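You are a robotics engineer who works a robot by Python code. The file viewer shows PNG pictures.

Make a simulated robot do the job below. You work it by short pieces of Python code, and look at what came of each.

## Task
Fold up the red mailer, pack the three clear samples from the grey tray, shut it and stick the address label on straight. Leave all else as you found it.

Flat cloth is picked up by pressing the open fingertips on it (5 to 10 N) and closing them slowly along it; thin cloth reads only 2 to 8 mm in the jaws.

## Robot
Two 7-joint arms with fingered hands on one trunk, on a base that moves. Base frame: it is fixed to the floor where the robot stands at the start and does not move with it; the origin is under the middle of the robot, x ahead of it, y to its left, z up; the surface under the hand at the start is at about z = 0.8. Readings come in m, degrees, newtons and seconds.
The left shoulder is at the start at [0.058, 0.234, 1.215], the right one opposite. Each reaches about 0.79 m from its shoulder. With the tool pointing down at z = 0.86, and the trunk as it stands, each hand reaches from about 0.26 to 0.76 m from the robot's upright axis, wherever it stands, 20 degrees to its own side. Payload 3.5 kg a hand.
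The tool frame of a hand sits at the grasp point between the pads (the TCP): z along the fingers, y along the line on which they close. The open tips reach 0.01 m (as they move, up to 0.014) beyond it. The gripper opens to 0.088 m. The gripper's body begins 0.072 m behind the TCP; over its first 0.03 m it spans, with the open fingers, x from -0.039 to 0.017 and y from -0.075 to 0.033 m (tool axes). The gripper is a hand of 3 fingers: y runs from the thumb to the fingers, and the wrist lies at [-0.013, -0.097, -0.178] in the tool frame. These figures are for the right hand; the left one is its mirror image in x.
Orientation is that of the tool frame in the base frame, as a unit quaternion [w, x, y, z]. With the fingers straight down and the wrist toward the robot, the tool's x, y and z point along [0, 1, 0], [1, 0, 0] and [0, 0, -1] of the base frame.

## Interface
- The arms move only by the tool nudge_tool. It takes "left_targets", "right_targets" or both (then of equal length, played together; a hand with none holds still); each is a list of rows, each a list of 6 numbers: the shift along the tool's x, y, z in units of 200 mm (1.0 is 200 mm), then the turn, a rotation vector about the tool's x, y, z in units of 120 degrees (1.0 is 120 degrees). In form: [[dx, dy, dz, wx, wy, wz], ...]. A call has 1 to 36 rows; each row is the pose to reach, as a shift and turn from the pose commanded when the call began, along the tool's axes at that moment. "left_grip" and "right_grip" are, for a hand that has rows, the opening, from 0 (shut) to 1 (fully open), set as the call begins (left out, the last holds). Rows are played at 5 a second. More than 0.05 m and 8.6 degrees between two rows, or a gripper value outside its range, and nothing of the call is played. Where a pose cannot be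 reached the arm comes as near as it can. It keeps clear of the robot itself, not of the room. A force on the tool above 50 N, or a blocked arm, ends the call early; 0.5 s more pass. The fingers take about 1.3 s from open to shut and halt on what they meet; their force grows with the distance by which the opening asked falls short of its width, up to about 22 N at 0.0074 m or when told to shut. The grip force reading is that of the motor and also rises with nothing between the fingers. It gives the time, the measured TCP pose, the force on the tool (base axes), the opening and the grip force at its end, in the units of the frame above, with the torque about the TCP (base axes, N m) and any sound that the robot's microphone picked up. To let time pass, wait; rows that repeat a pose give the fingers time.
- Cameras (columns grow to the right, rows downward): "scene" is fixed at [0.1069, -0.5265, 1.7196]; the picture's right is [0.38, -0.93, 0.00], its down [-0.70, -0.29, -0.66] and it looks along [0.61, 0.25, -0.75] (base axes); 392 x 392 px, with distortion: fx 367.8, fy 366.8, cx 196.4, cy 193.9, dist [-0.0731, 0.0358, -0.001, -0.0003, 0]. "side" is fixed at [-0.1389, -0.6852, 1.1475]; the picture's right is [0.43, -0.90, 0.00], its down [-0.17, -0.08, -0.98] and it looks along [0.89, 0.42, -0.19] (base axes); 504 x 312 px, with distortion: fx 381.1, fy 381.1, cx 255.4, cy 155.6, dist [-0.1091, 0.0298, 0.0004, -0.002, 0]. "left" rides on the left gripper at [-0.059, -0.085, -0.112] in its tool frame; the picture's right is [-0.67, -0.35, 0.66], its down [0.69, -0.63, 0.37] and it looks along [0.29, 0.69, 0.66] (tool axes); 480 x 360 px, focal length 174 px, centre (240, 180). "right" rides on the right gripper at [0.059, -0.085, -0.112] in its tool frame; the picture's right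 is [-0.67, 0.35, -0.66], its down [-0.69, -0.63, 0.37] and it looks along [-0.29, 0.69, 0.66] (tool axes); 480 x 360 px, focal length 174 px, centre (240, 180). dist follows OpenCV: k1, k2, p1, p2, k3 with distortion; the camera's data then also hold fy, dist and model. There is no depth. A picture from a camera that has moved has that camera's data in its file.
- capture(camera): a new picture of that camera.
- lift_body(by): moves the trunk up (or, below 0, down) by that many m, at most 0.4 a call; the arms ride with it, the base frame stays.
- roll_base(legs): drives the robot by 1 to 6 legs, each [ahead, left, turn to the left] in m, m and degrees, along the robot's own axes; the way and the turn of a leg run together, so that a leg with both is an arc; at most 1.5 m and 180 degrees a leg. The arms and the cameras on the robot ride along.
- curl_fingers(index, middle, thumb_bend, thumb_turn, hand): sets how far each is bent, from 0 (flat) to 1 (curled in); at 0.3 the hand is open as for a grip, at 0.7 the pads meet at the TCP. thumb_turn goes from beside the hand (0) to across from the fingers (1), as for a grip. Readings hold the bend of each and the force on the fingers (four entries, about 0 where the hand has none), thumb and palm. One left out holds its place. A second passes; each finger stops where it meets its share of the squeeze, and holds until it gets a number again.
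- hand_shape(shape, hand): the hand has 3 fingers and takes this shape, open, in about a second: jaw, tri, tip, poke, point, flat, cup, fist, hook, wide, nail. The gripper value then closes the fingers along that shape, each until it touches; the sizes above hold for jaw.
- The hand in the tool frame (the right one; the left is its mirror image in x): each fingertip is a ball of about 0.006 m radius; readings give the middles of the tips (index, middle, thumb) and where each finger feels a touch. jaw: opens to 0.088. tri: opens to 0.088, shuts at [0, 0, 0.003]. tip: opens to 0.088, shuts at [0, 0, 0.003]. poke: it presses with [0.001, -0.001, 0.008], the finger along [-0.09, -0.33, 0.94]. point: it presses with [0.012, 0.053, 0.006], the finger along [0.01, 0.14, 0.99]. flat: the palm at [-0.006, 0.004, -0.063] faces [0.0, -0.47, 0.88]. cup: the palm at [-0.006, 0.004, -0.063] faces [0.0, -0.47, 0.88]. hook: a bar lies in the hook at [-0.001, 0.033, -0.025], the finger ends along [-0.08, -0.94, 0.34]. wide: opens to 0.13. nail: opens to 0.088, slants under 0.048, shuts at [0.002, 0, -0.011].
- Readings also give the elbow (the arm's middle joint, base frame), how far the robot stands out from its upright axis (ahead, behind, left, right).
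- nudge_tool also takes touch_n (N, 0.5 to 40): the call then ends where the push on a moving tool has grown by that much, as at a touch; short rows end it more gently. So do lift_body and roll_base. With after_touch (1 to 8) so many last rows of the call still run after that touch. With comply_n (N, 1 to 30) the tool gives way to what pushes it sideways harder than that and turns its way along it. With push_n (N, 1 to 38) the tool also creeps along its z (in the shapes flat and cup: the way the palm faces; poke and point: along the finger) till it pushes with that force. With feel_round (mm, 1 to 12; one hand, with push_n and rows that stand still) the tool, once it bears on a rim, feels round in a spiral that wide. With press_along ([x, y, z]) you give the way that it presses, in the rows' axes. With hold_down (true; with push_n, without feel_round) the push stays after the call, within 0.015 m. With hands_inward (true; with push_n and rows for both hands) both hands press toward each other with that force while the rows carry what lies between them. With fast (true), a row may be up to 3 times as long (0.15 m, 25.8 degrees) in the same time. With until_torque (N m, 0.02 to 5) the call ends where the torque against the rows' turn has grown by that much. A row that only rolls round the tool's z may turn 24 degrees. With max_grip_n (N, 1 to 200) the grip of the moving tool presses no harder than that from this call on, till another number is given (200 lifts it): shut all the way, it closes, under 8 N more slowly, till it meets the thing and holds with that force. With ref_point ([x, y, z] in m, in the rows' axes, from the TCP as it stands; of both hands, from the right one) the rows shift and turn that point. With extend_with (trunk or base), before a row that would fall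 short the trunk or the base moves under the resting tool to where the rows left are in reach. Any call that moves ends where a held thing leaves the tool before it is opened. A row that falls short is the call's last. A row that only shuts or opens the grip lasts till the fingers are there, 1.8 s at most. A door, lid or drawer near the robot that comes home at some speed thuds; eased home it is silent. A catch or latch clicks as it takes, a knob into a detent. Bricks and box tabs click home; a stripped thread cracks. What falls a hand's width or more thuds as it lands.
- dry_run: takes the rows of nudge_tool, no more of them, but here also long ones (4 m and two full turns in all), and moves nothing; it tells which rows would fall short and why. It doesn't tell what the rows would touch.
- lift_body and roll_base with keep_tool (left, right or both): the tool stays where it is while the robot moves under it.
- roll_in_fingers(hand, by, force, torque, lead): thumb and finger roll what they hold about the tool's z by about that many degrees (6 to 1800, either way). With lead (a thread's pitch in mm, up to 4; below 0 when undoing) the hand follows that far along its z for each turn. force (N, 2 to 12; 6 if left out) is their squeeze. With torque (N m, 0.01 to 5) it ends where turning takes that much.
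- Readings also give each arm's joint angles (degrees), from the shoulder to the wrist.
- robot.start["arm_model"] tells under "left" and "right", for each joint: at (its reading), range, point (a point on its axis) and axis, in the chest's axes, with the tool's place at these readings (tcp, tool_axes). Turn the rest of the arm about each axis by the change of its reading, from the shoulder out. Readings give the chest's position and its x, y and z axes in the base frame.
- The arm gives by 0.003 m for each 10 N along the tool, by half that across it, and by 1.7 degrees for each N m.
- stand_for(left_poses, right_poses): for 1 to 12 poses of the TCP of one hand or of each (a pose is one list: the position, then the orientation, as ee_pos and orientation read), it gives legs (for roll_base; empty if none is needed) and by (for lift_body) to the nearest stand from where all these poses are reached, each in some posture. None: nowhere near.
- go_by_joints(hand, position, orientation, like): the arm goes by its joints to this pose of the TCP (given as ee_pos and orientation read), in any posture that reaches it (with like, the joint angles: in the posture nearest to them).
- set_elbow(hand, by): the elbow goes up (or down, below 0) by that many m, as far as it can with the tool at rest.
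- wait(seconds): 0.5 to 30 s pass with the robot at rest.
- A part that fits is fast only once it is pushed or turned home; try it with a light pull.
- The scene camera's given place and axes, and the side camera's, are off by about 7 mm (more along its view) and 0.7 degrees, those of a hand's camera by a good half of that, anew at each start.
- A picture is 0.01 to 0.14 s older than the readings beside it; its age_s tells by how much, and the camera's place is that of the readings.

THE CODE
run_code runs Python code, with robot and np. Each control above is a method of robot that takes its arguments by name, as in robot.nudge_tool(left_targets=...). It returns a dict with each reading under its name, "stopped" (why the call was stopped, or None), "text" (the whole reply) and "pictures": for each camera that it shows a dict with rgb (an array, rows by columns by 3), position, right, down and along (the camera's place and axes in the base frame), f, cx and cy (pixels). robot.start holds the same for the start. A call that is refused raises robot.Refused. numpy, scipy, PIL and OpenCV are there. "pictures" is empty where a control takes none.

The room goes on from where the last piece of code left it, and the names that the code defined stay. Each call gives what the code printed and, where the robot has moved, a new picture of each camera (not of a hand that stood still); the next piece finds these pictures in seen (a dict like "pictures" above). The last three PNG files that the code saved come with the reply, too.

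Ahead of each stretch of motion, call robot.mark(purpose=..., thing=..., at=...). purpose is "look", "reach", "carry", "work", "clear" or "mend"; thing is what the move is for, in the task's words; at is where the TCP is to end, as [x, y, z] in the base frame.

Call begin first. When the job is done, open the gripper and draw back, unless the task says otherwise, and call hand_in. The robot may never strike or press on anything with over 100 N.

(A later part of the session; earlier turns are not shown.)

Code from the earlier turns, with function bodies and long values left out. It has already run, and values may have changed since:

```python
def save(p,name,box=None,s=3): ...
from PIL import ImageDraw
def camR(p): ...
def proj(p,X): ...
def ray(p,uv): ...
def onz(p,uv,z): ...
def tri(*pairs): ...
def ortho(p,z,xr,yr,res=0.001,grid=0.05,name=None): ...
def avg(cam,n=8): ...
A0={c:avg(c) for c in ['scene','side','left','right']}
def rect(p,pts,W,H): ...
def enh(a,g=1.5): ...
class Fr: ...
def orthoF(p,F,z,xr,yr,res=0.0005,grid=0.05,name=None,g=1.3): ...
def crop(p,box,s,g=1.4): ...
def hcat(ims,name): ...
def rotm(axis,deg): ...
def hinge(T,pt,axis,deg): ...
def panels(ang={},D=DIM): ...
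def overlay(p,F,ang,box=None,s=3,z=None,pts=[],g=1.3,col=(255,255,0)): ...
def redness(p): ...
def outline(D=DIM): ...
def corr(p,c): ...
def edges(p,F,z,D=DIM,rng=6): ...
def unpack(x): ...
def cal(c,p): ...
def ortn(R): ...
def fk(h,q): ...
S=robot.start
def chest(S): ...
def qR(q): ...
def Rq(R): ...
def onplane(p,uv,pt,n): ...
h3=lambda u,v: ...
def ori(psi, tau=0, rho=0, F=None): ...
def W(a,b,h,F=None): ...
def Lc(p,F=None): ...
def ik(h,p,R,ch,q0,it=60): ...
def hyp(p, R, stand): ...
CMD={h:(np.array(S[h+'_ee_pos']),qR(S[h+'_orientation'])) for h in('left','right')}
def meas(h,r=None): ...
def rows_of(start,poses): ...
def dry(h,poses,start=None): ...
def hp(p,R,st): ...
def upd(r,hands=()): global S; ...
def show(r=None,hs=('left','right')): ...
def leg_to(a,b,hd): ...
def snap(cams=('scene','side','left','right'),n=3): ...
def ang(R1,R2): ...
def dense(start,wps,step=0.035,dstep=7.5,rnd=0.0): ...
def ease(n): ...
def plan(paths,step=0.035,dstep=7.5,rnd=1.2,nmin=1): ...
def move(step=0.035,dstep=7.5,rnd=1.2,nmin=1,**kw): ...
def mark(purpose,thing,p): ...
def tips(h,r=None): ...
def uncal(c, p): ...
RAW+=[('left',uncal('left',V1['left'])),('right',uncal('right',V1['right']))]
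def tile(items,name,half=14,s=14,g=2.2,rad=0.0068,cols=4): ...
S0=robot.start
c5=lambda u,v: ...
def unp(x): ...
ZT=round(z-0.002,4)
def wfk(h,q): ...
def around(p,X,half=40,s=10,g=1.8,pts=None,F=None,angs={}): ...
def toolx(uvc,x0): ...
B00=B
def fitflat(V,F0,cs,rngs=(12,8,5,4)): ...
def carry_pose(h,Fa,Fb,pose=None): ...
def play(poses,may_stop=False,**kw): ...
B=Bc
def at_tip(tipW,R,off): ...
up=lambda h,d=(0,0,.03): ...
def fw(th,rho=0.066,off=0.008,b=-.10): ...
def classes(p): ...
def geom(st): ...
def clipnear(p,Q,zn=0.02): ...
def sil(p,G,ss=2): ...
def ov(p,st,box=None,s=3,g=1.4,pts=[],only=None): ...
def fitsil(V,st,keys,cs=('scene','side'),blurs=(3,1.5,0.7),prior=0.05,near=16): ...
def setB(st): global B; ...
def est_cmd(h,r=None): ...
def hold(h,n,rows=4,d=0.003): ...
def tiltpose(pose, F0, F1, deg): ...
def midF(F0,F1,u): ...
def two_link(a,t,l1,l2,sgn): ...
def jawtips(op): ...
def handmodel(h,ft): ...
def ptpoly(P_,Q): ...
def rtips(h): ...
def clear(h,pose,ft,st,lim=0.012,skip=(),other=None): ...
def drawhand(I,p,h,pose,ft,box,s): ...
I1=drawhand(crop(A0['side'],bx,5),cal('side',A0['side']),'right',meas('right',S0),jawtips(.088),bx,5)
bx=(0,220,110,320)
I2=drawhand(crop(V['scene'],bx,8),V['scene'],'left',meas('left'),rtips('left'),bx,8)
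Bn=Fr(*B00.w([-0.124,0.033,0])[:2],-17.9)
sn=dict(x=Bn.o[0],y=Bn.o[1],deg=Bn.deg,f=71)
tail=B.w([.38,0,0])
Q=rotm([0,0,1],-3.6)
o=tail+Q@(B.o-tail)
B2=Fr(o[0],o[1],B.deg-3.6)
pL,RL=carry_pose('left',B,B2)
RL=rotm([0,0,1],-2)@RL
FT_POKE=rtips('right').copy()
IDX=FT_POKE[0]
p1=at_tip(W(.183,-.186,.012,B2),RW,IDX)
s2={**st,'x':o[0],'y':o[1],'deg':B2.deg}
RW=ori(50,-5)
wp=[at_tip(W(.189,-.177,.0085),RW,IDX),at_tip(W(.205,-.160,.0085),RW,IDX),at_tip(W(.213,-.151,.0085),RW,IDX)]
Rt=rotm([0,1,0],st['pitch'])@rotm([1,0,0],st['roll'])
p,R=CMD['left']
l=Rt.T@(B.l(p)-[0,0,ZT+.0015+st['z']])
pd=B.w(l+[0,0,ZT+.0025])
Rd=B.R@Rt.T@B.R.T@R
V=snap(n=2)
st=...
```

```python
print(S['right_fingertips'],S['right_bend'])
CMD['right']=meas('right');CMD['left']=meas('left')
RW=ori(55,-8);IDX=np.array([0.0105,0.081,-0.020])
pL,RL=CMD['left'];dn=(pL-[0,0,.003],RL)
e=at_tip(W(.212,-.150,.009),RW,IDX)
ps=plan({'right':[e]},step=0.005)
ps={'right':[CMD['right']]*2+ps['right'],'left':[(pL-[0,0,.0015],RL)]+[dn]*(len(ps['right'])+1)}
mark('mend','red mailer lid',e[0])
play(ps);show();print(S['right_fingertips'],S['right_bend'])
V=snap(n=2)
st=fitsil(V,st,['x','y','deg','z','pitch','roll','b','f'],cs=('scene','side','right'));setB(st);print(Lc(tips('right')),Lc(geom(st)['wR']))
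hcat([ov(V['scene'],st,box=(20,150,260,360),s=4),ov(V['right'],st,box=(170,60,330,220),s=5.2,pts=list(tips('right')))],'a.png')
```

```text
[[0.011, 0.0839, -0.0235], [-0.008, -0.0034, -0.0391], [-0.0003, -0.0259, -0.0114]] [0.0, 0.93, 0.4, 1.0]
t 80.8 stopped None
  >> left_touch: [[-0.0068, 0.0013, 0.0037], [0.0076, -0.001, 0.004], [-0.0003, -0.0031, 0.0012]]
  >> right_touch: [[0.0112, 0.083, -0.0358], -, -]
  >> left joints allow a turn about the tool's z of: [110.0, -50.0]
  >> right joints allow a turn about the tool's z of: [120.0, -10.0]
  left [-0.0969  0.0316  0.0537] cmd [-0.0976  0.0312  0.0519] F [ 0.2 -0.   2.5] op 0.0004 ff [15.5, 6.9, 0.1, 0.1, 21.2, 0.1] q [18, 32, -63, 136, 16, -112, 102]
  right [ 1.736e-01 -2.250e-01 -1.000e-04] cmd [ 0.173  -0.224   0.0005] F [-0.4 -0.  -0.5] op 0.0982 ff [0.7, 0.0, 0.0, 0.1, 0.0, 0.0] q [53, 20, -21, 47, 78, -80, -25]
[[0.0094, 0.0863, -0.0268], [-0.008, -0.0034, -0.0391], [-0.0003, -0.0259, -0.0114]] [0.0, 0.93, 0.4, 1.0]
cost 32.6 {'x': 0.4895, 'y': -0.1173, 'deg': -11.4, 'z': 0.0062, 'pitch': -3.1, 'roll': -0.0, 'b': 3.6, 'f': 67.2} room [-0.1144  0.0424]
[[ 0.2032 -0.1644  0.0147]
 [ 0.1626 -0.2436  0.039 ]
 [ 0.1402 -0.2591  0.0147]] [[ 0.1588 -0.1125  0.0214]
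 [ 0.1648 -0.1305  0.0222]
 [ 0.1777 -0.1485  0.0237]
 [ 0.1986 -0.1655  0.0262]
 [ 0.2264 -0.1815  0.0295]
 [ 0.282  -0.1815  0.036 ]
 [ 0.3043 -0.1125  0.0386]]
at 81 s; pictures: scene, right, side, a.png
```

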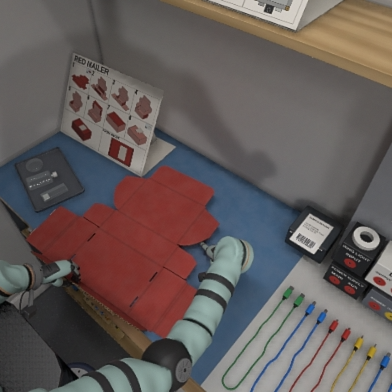

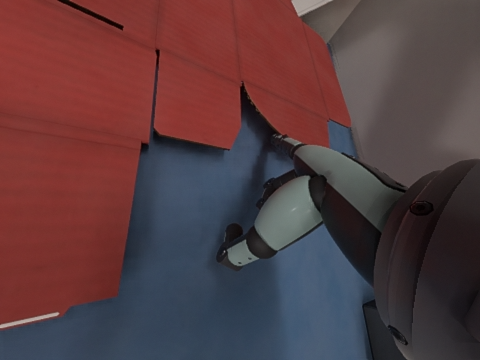

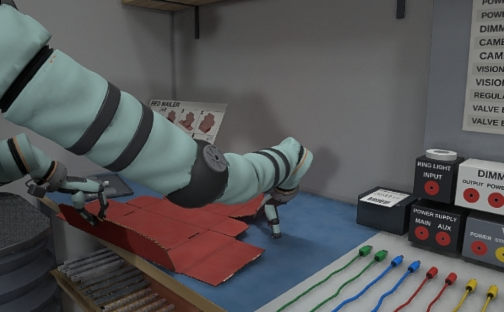

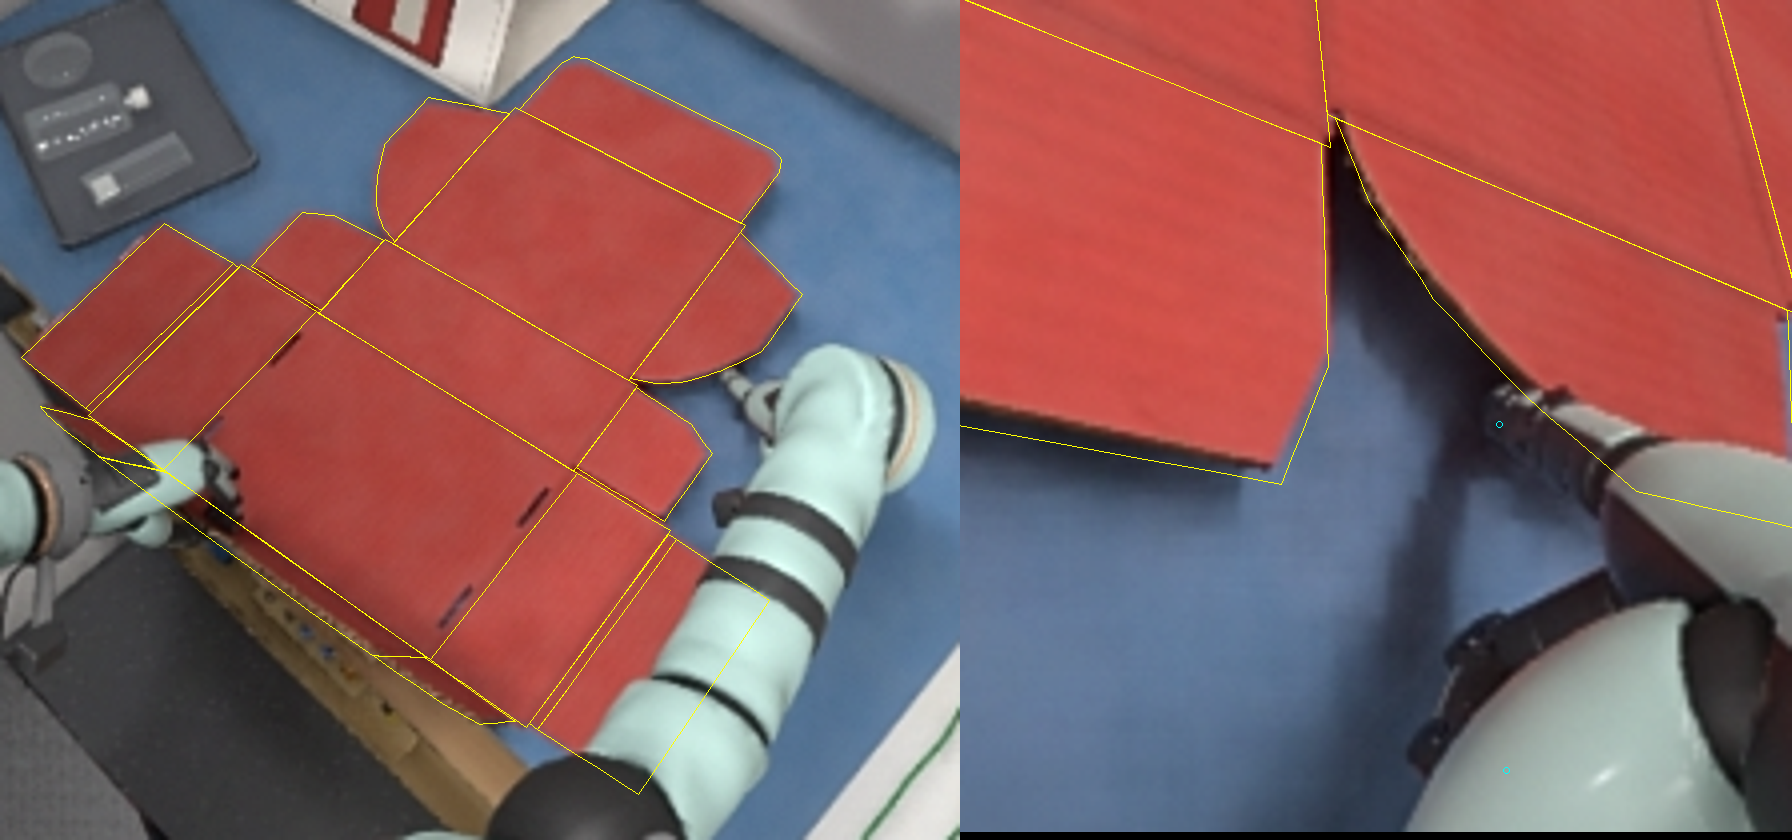

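```python
CMD['left']=meas('left');pL,RL=CMD['left']
RH=ori(-45,14,12)
mark('reach','red mailer',W(-.005,.04,.012))
ps=plan({'left':[(pL-RL[:,2]*.04,RL),(W(-.06,.04,.10),ori(-25,12,6)),(W(-.015,.04,.06),RH)]},step=0.025)
ps['left']=[CMD['left']]*2+ps['left']
play(ps,left_grip=0.3);CMD['left']=meas('left')
move(left=[(W(-.006,.04,.018),RH)],left_grip=0.03,step=0.015);show()
V=snap(('scene','side','right'),n=2)
st=fitsil(V,st,['x','y','deg','z','pitch','roll','b','f'],cs=('scene','side','right'));setB(st);print(Lc(tips('right')),Lc(tips('left')))
hcat([ov(V['scene'],st,box=(20,150,260,360),s=4),ov(V['right'],st,box=(170,60,330,220),s=5.2,pts=list(tips('right')))],'a.png')
```

```text
t 86.1 stopped None
  >> left_touch: [-, -, [-0.0035, -0.0074, 0.0073]]
  >> right_touch: [[0.0151, 0.0904, -0.0418], -, -]
  >> left joints allow a turn about the tool's z of: [190.0, -90.0]
  left [-0.0056  0.0351  0.0178] cmd [-0.006  0.04   0.018] F [-0.4 -0.3  0.4] op 0.0067 ff [0.1, 0.0, 0.0, 0.0, 1.3, 0.1] q [35, 48, -67, 120, 15, -62, 67]
  right [ 0.154  -0.2398  0.0008] cmd [ 0.1544 -0.239   0.0005] F [ 0.1  0.1 -1.2] op 0.1036 ff [0.7, 0.0, 0.1, 0.1, 0.1, 0.0] q [53, 20, -21, 47, 78, -80, -25]
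cost 25.2 {'x': 0.4927, 'y': -0.1148, 'deg': -10.5, 'z': 0.0067, 'pitch': -3.9, 'roll': -0.2, 'b': 3.2, 'f': 66.8} room [-0.112   0.0457]
[[ 0.1986 -0.1661  0.0227]
 [ 0.1551 -0.2489  0.0399]
 [ 0.1325 -0.2641  0.0157]] [[-0.0076  0.0244  0.0158]
 [ 0.0037  0.033   0.019 ]
 [-0.0119  0.0361  0.0159]]
at 86 s; pictures: scene, right, left, side, a.png
```

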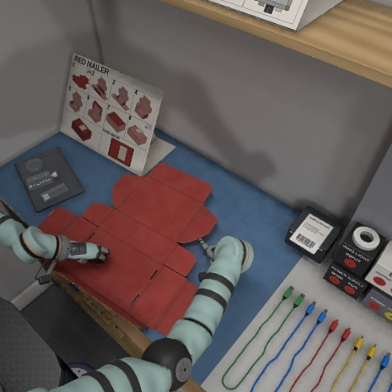

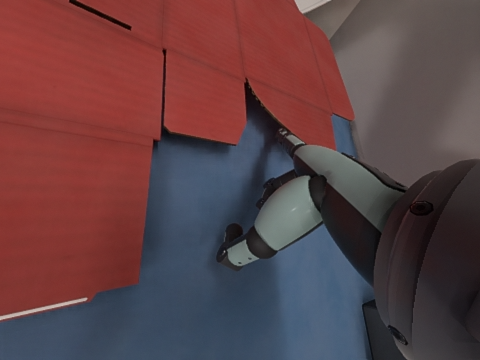

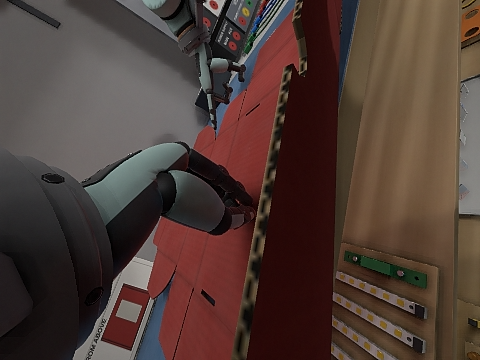

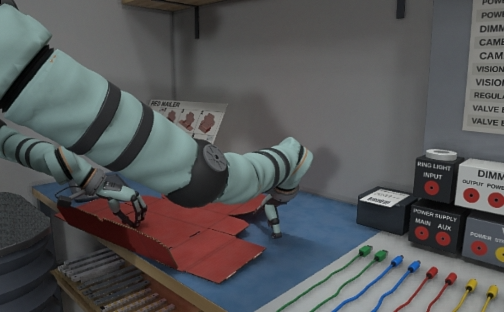

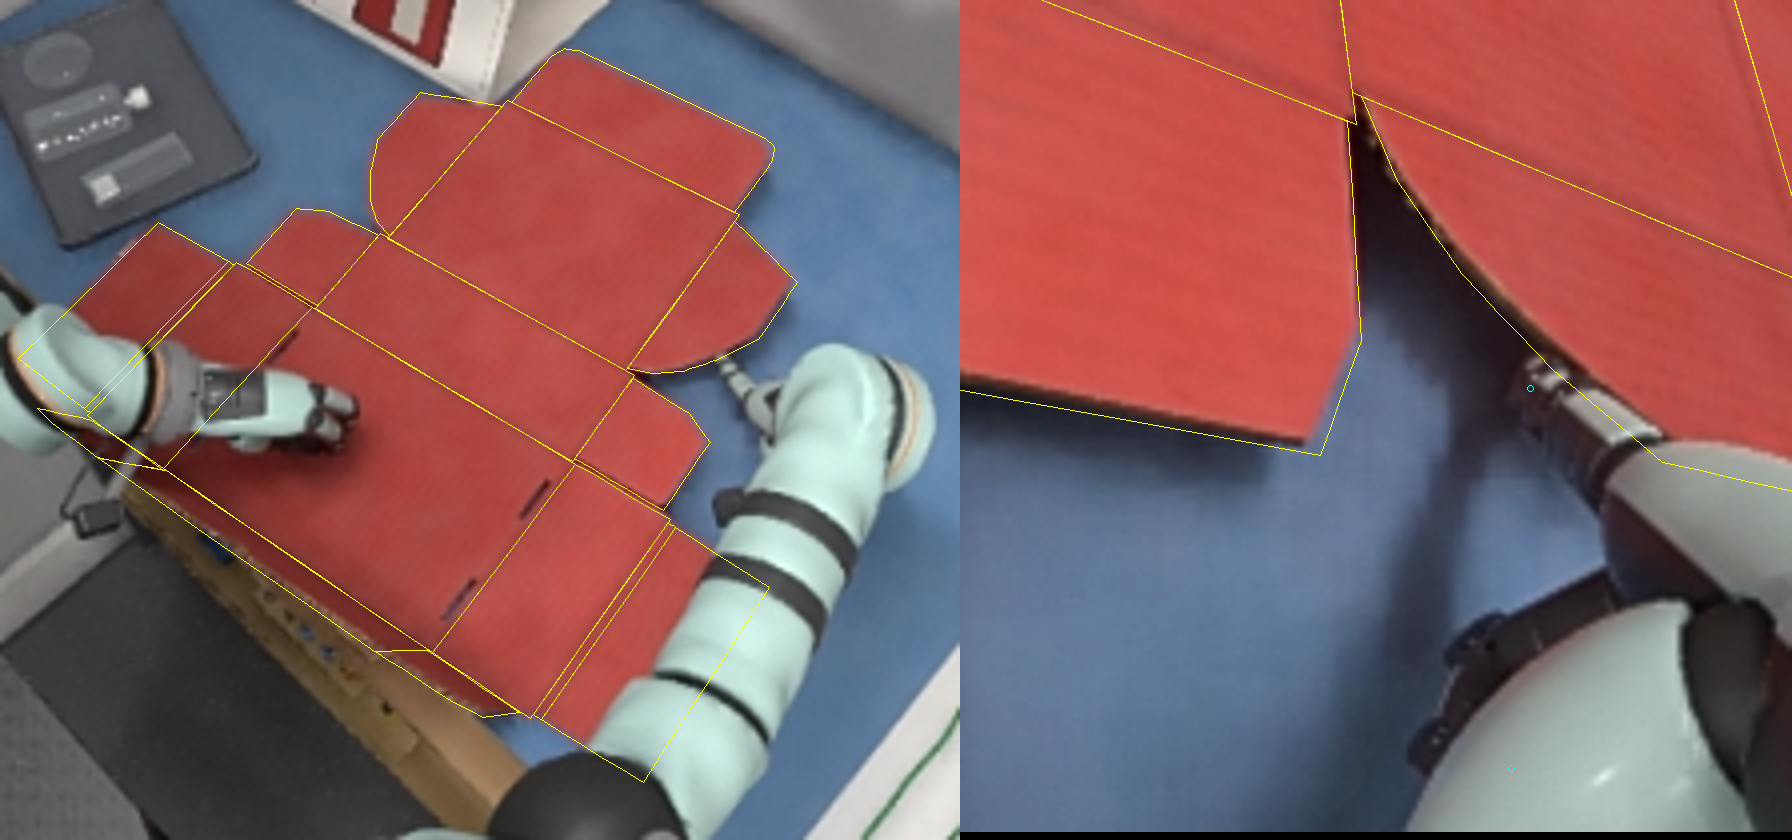

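```python
CMD['left']=meas('left');p,R=CMD['left'];d=R.T@np.array([0,0,-1.])
mark('work','red mailer',p-[0,0,.008])
rows=[[*(d*z/0.2),0,0,0] for z in(.003,.006,.008,.009,.009,.009)]
upd(robot.nudge_tool(left_targets=[[float(v) for v in r] for r in rows],push_n=16,hold_down=True,press_along=[float(v) for v in d]));CMD['left']=est_cmd('left');show();print(S['right_fingertips'])
V=snap(('scene','side','right'),n=2)
st=fitsil(V,{**st,'z':0,'pitch':0,'roll':0,'b':12},['x','y','deg','b','f','wR'],cs=('scene','side','right'));setB(st);print(Lc(tips('right')),Lc(geom(st)['wR']))
hcat([ov(V['scene'],st,box=(20,150,260,360),s=4),ov(V['right'],st,box=(170,60,330,220),s=5.2,pts=list(tips('right')))],'a.png')
```

```text
t 87.9 stopped None
  >> left_mean force: [-2.55, 1.9, 17.32]
  >> left_still pressing with: 16
  >> left_touch: [-, -, [-0.0007, -0.0077, 0.0093]]
  >> right_mean force: [-0.58, 0.14, -1.59]
  >> right_touch: [[0.0151, 0.0904, -0.0407], -, -]
  >> left joints allow a turn about the tool's z of: [190.0, -90.0]
  left [-0.0099  0.0318  0.0126] cmd [-0.0088  0.0316  0.0073] F [-1.6  0.6 18.3] op 0.0027 ff [0.0, 0.0, 0.1, 0.1, 18.1, 0.0] q [34, 48, -67, 120, 14, -61, 66]
  right [ 0.1479 -0.2454  0.0005] cmd [ 0.1478 -0.2445  0.0005] F [ 0.4 -0.1 -2. ] op 0.1036 ff [2.2, 0.1, 0.0, 0.0, 0.1, 0.0] q [53, 20, -21, 46, 78, -80, -26]
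[[0.0107, 0.0897, -0.0347], [-0.008, -0.0034, -0.0391], [-0.0003, -0.0259, -0.0114]]
cost 22.9 {'x': 0.4928, 'y': -0.1143, 'deg': -10.4, 'b': 10.1, 'f': 62.3, 'wR': 7.4} room [-0.1121  0.0462]
[[ 0.1987 -0.1671  0.0221]
 [ 0.1551 -0.2497  0.0397]
 [ 0.1324 -0.265   0.0155]] [[ 0.1583 -0.1125  0.0155]
 [ 0.1638 -0.1303  0.0189]
 [ 0.1762 -0.1482  0.0234]
 [ 0.1964 -0.1651  0.0293]
 [ 0.2236 -0.1809  0.0362]
 [ 0.2788 -0.1809  0.046 ]
 [ 0.3025 -0.1125  0.0412]]
at 88 s; pictures: scene, left, side, a.png
```

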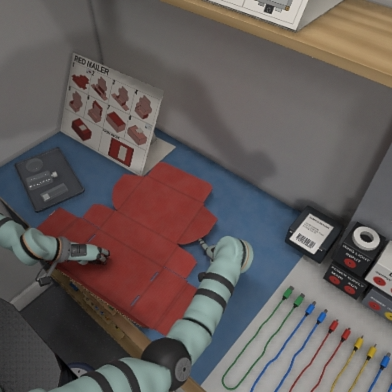

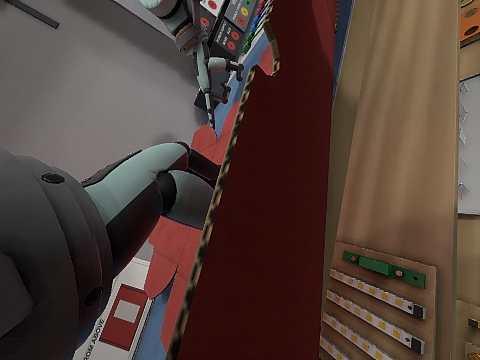

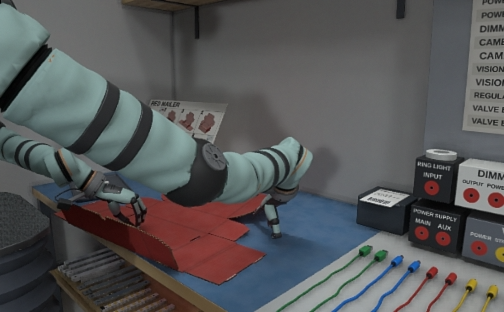

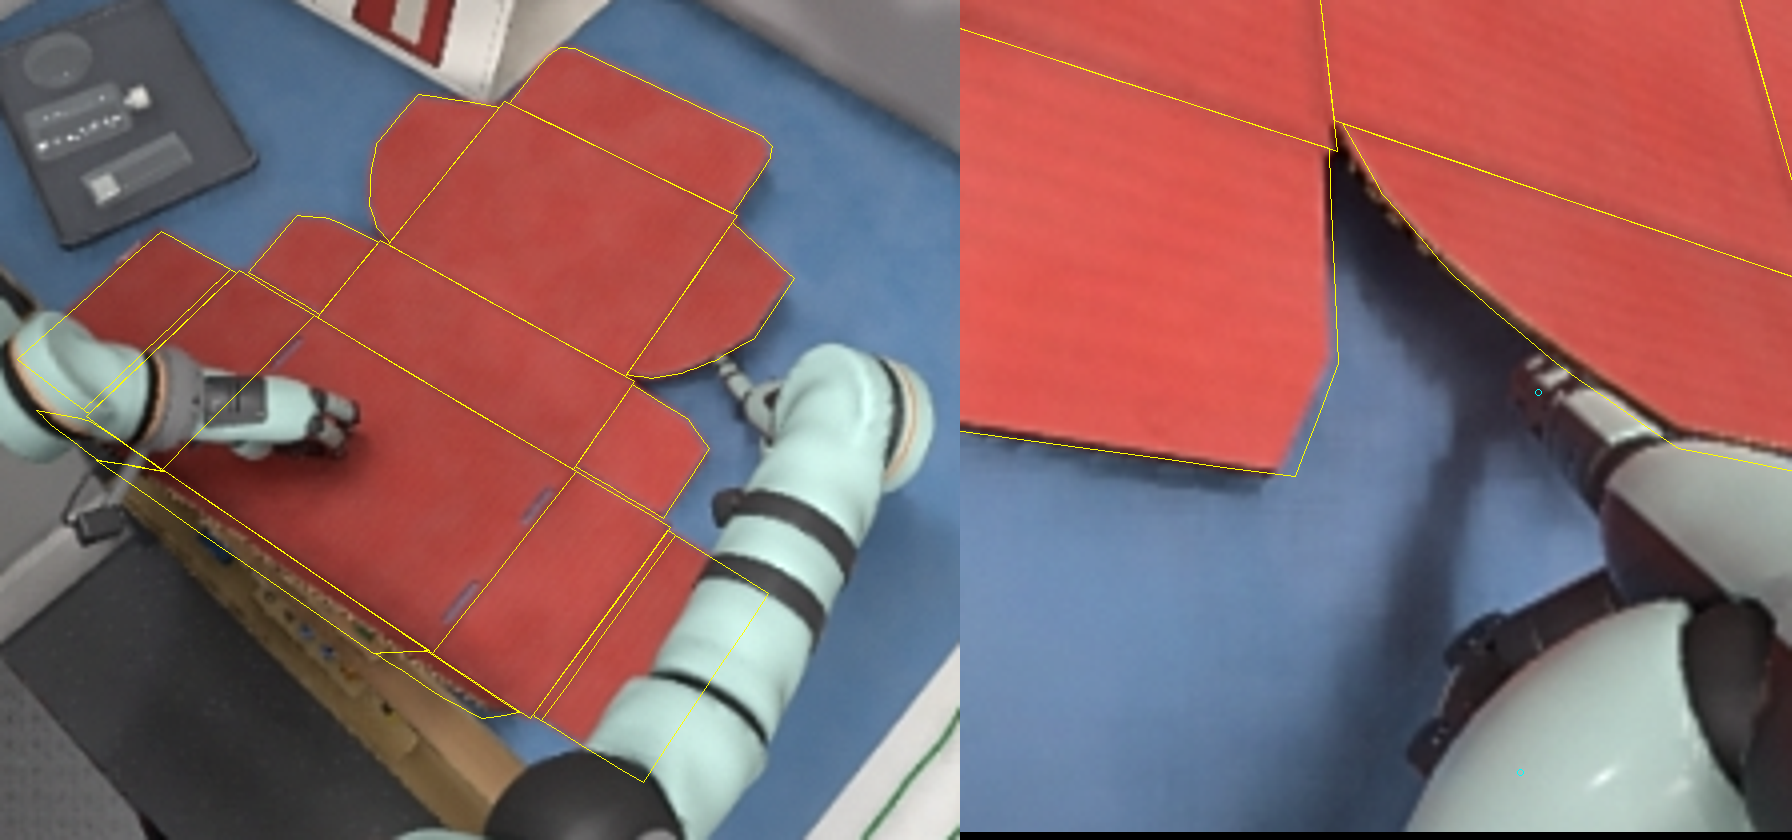

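```python
st['f']=70;FT_POKE=rtips('right').copy();IDX=FT_POKE[0];CMD['right']=meas('right')
print('psi now',np.degrees(np.arctan2(*(B.R.T@CMD['right'][1])[1::-1,1])))
def bw(th,r,b,off):
    t=np.radians(th);return W(.0795+r*np.cos(t)+off*np.sin(t),b,.0015+r*np.sin(t)-off*np.cos(t))
TH=[10,15,22,32,45,60,75,90,105,122]
tab=dict(r=[.121,.126,.132,.137,.14,.14,.14,.14,.14,.14],b=[-.167,-.160,-.154,-.150,-.148,-.148,-.148,-.148,-.148,-.148],off=[.001,.003,.006,.008,.009,.009,.008,.006,.005,.005],psi=[48,49,52,56,62,70,78,85,88,88],tau=[-8,-6,0,6,10,10,10,10,8,5])
def bpose(th):
    v={k:np.interp(th,TH,x) for k,x in tab.items()};return at_tip(bw(th,v['r'],v['b'],v['off']),ori(v['psi'],v['tau']),IDX)
Lp=(meas('left'),rtips('left'))
for th in[15,22,32,45,60,90,122]: print(th,clear('right',bpose(th),FT_POKE,{**st,'b':th,'wR':7},lim=.01,other=Lp))
for th in(118,122,126): print('L',th,clear('left',*Lp,{**st,'b':th},skip=('floor','table')))
wp=[bpose(th) for th in list(range(15,122,6))+[122]]
print(dry('right',wp)['text'])
```

```text
psi now 50.59365143632372
15 {'indextip/wR': -5}
22 {'indextip/wR': -8}
32 {'index/wR': 8, 'indextip/wR': -6}
45 {'index/wR': 3, 'indextip/wR': -5}
60 {'index/wR': -4, 'indextip/wR': -8}
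90 {'index/wR': 2, 'indextip/wR': 2}
122 {'indextip/wR': 2}
L 118 {}
L 122 {}
L 126 {'palm/lid': 9, 'middle/lid': 9}
every row is in reach
right fingertips at the last pose, as now bent (base frame): [[0.475, -0.261, 0.924], [0.473, -0.355, 0.92], [0.461, -0.374, 0.891]]
at 88 s; pictures: scene, side
```

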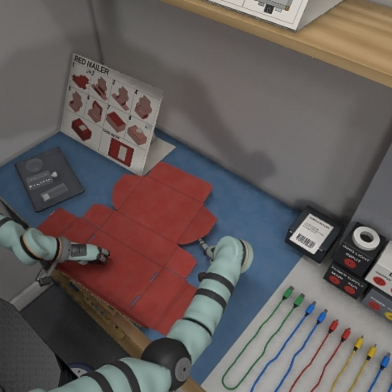

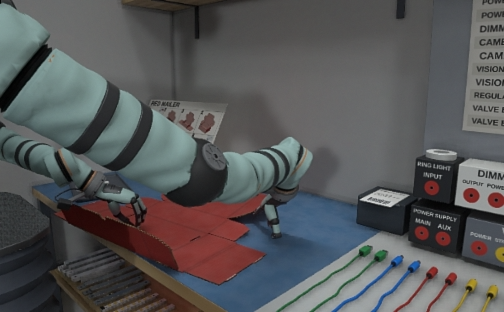

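```python
mark('work','red mailer back wall',bpose(122)[0])
move(right=[bpose(th) for th in(15,22,32,39,45)],step=0.012,rnd=.6);show()
V=snap(('scene','side','right'),n=2)
st=fitsil(V,{**st,'b':48},['x','y','deg','b','lid','wR'],cs=('scene','side','right'));setB(st);print(Lc(tips('right')))
hcat([ov(V['scene'],st,box=(20,130,260,360),s=3.6),ov(V['right'],st,box=(100,0,400,260),s=3.2,pts=list(tips('right')))],'a.png')
```

```text
t 89.7 stopped None
  >> left_still pressing with: 16
  >> left_touch: [-, -, [-0.0022, -0.0099, 0.0098]]
  >> right joints allow a turn about the tool's z of: [170.0, -20.0]
  left [-0.0075  0.0322  0.0145] cmd [-0.0087  0.0311  0.0073] F [ 3.5 -0.1 17. ] op 0.0025 ff [0.0, 0.0, 0.1, 0.0, 16.7, 0.1] q [34, 48, -67, 120, 14, -61, 66]
  right [ 0.1543 -0.2246  0.0454] cmd [ 0.1557 -0.2257  0.0444] F [-0.4  0.3 -0.3] op 0.1055 ff [0.0, 0.1, 0.0, 0.0, 0.0, 0.0] q [50, 20, -12, 50, 95, -83, -44]
cost 377.9 {'x': 0.4989, 'y': -0.1132, 'deg': -10.5, 'b': -4.7, 'lid': 72.2, 'wR': -31.2} room [-0.1064  0.0489]
[[ 0.1776 -0.1476  0.0998]
 [ 0.151  -0.2392  0.0833]
 [ 0.1363 -0.2509  0.052 ]]
at 90 s; pictures: scene, right, side, a.png
```

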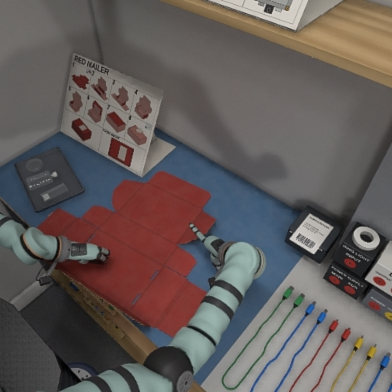

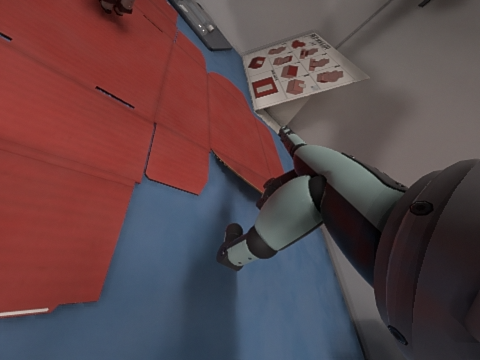

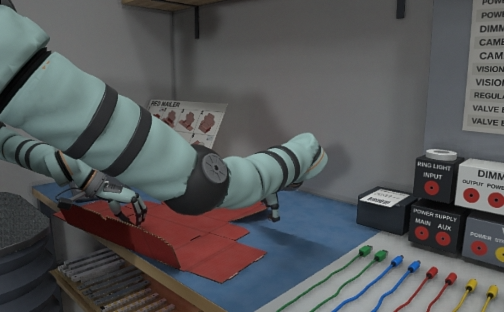

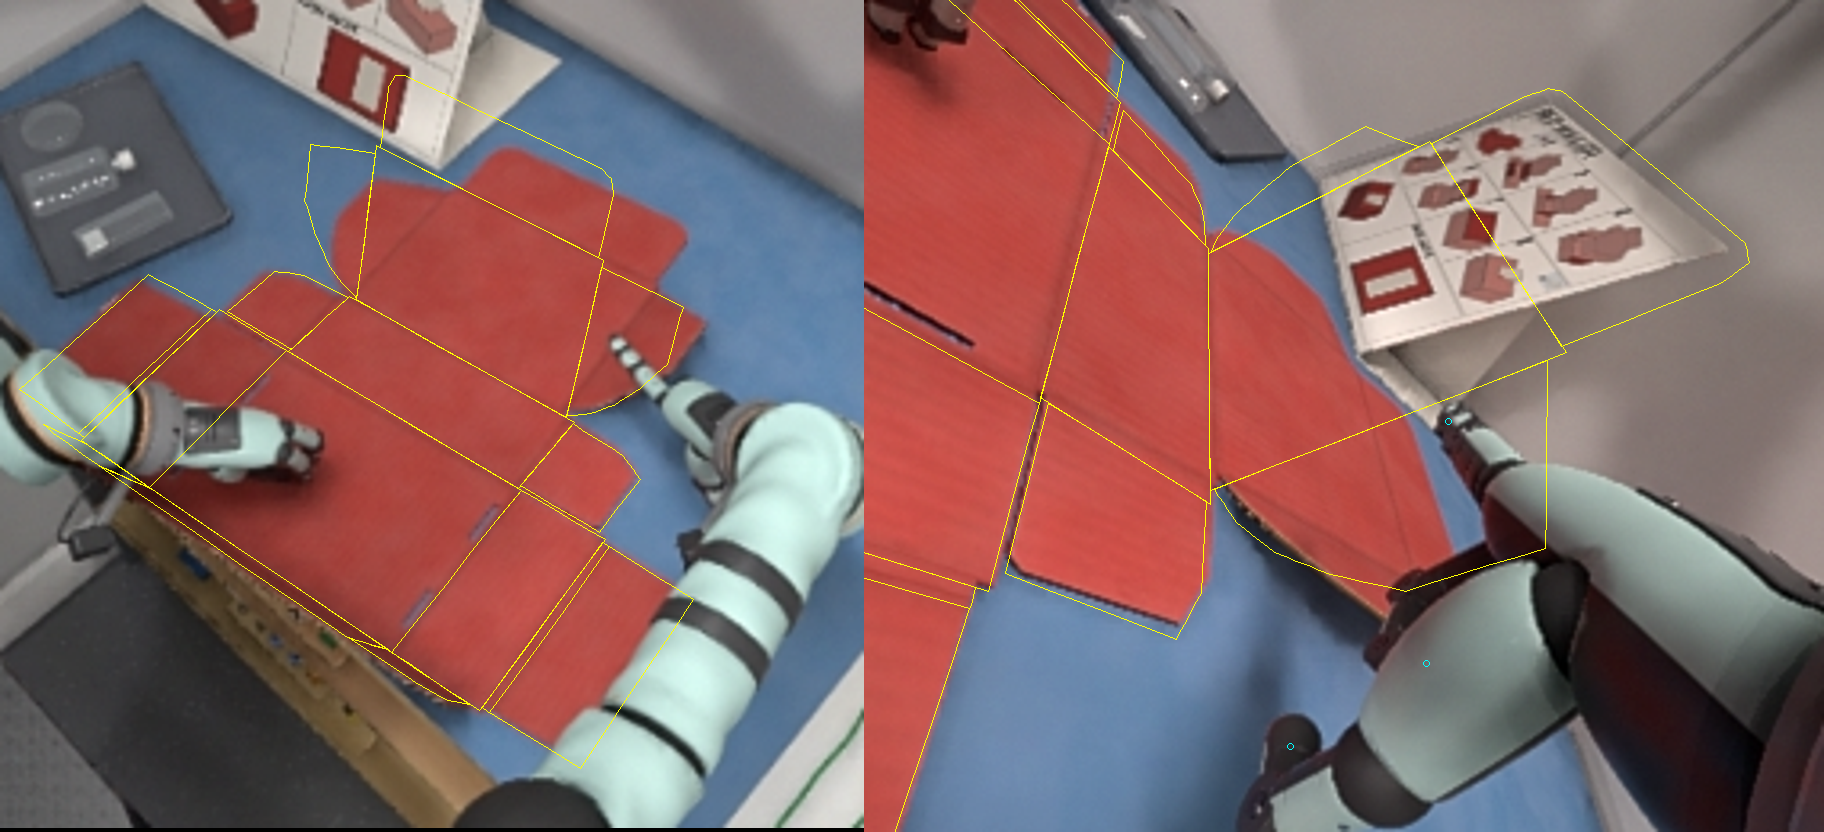

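```python
V=snap(n=3)
s1={**st,'b':2,'lid':0,'wR':15,'x':0.4928,'y':-0.1143,'deg':-10.4}
st=fitsil(V,s1,['x','y','deg','b','lid','wR','f'],cs=('scene','side','right','left'));setB(st);print(Lc(geom(st)['wR']),Lc(geom(st)['lid']),Lc(geom(st)['bR']))
hcat([ov(V['scene'],st,box=(20,130,260,360),s=3.6),ov(V['right'],st,box=(100,0,400,260),s=3.2,pts=list(tips('right')))],'a.png')
ov(V['side'],st,box=(140,170,330,300),s=7).save('b.png')
```

```text
cost 21.2 {'x': 0.4941, 'y': -0.1137, 'deg': -9.2, 'b': 1.2, 'lid': -0.9, 'wR': 19.7, 'f': 67.3} room [-0.1109  0.0471]
[[ 0.1595 -0.1125  0.0031]
 [ 0.1655 -0.1294  0.0092]
 [ 0.1784 -0.1464  0.0154]
 [ 0.1994 -0.1624  0.0212]
 [ 0.2274 -0.1774  0.0268]
 [ 0.2834 -0.1774  0.0271]
 [ 0.306  -0.1125  0.0039]] [[ 0.1575 -0.1125  0.0031]
 [ 0.313  -0.1125  0.0039]
 [ 0.313   0.1125  0.0039]
 [ 0.1575  0.1125  0.0031]] [[ 0.0825 -0.1205  0.0016]
 [ 0.1555 -0.1205  0.0031]
 [ 0.1525 -0.1705  0.003 ]
 [ 0.1415 -0.195   0.0028]
 [ 0.0825 -0.195   0.0016]]
at 90 s; pictures: a.png, b.png
```

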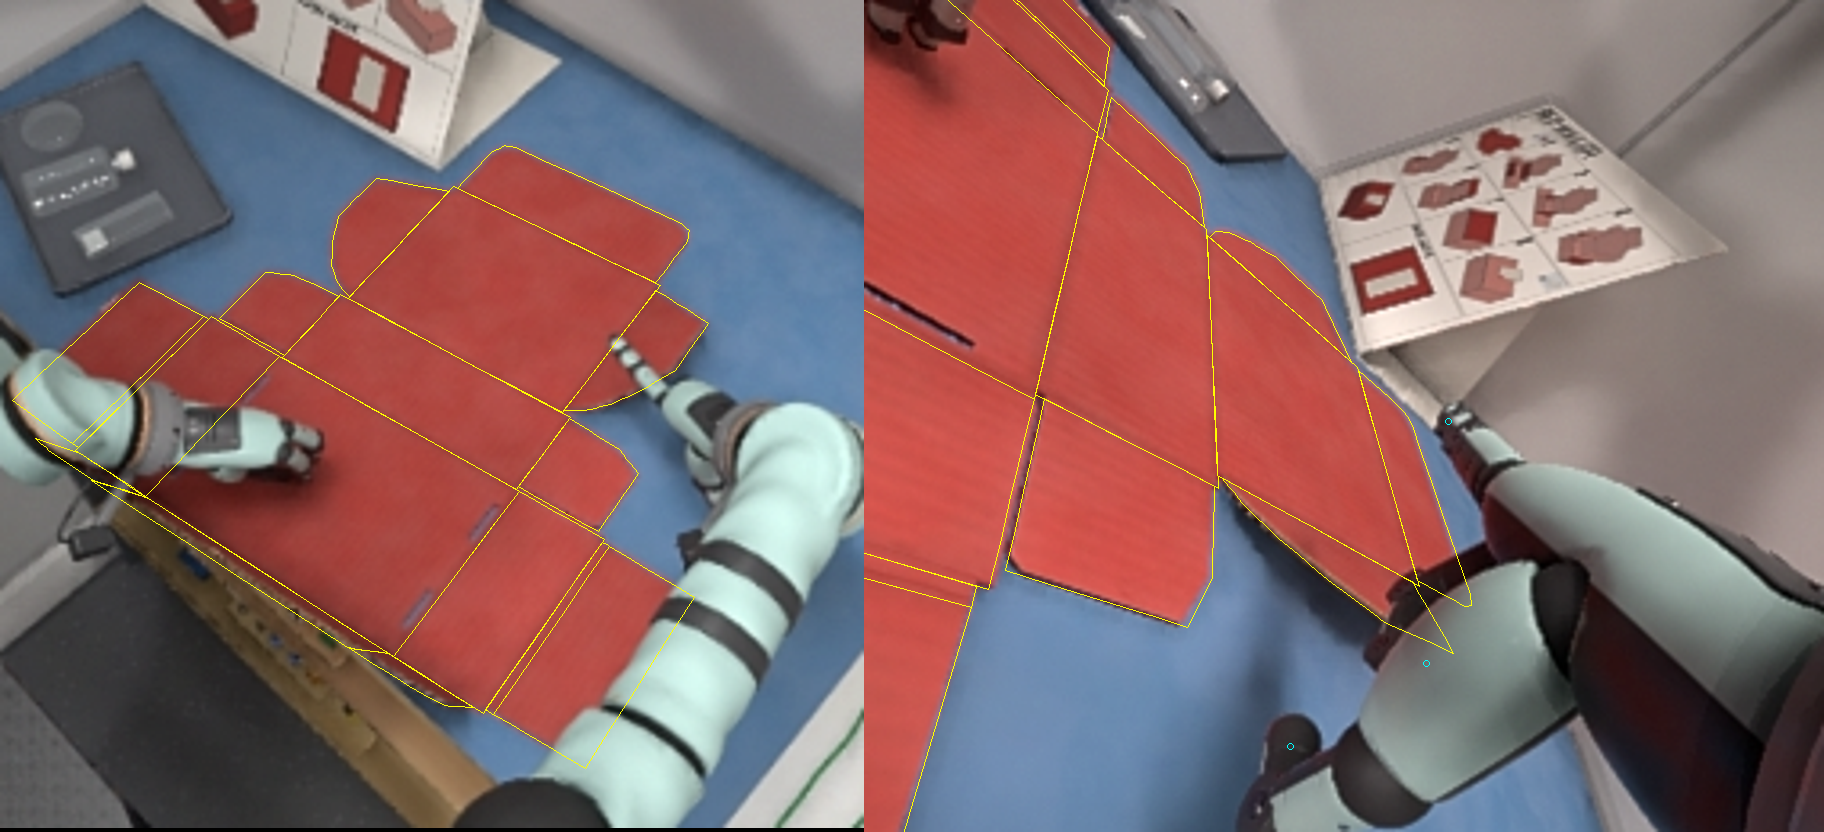

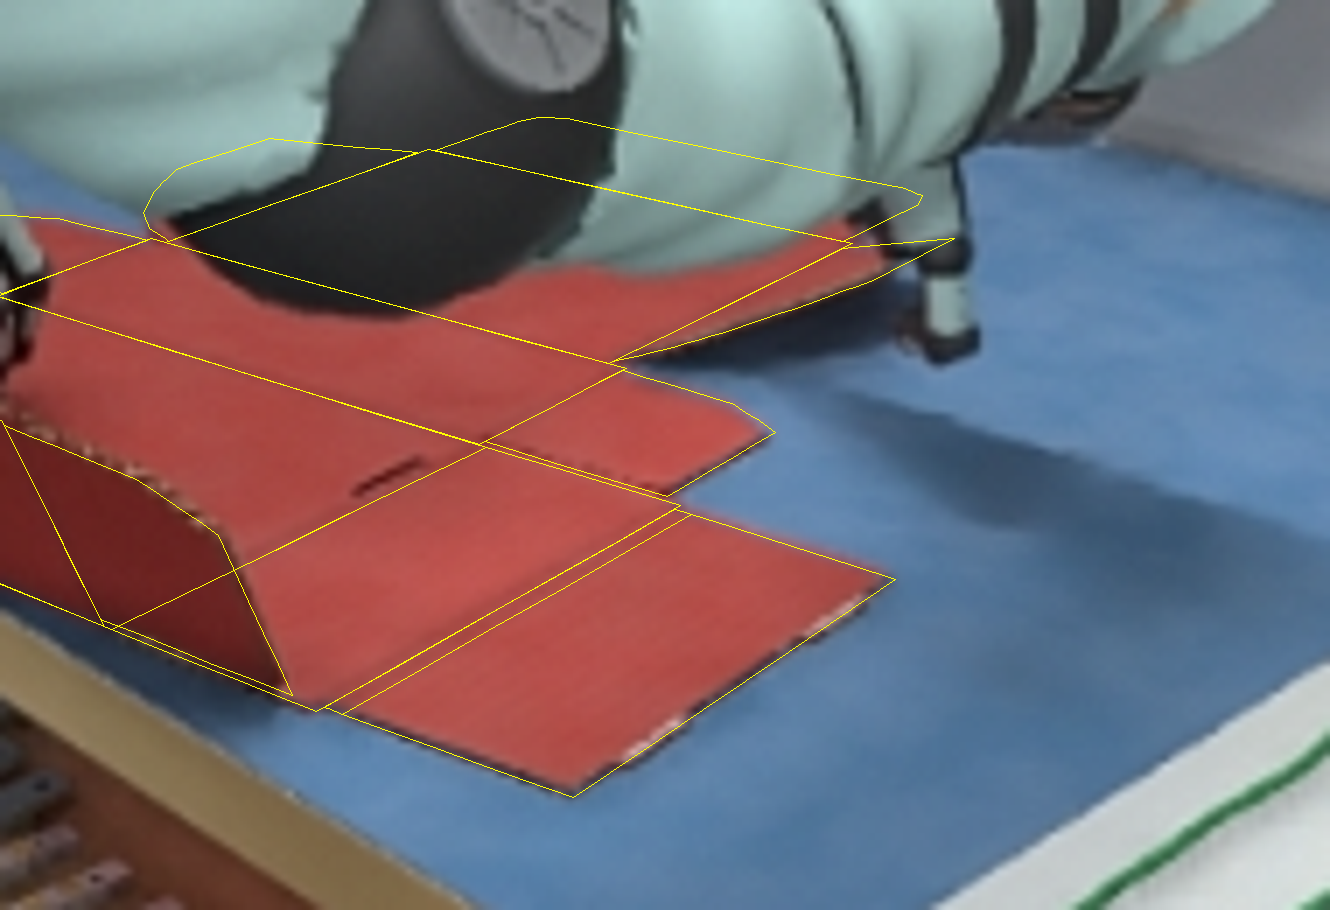

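```python
x,y,hd=S['robot x, y, heading'];print('base in box',B.l([x,y,0]),hd-B.deg)
leg=leg_to(-0.392,-0.005,0.0);print(leg)
mark('mend','red mailer lid',meas('right')[0])
upd(robot.roll_base(legs=[leg],keep_tool='both'));CMD['right']=meas('right');CMD['left']=est_cmd('left');show()
x,y,hd=S['robot x, y, heading'];print('base in box',B.l([x,y,0]),hd-B.deg)
upd(robot.hand_shape(shape='flat',hand='right'));print(S['right_fingertips'],Lc(tips('right')))
V=snap(n=2);st=fitsil(V,st,['x','y','deg','b','wR','f'],cs=('scene','side','right','left'));setB(st)
print(clear('left',meas('left'),rtips('left'),st,lim=.03,skip=('floor','table')))
hcat([ov(V['scene'],st,box=(20,130,260,360),s=3.6),ov(V['right'],st,box=(100,0,400,260),s=3.2,pts=list(tips('right')))],'a.png')
```

```text
base in box [-0.42677814  0.00624347  0.        ] -8.841855792664209
[0.035576640573528946, -0.008537674584438092, 8.841855792664209]
t 91.6 stopped None
  >> left_still pressing with: 16
  >> left_touch: [-, -, [-0.0031, -0.0116, 0.01]]
  left [-0.0062  0.0312  0.0151] cmd [-0.0061  0.0308  0.0106] F [ 3.7  1.8 16.2] op 0.0035 ff [0.0, 0.0, 0.1, 0.0, 16.4, 0.0] q [37, 42, -71, 120, 15, -61, 61]
  right [ 0.1475 -0.2307  0.045 ] cmd [ 0.1475 -0.2307  0.045 ] F [-0.8 -0.   0.4] op 0.1055 ff [0.0, 0.1, 0.1, 0.0, 0.0, 0.0] q [31, 31, -9, 78, 95, -83, -30]
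base in box [-0.39320301 -0.00222061  0.        ] -0.4418557926642084
[[0.0096, 0.0808, -0.0209], [-0.0094, 0.0843, -0.0105], [0.0411, 0.0445, -0.0387]] [[ 0.1761 -0.1598  0.08  ]
 [ 0.1952 -0.1645  0.0705]
 [ 0.1295 -0.1783  0.091 ]]
cost 20.6 {'x': 0.4935, 'y': -0.1137, 'deg': -9.5, 'b': 1.2, 'wR': 19.9, 'f': 67.4} room [-0.1115  0.047 ]
{'collar/f': 21, 'cam/f': 10}
at 93 s; pictures: scene, right, side, a.png
```

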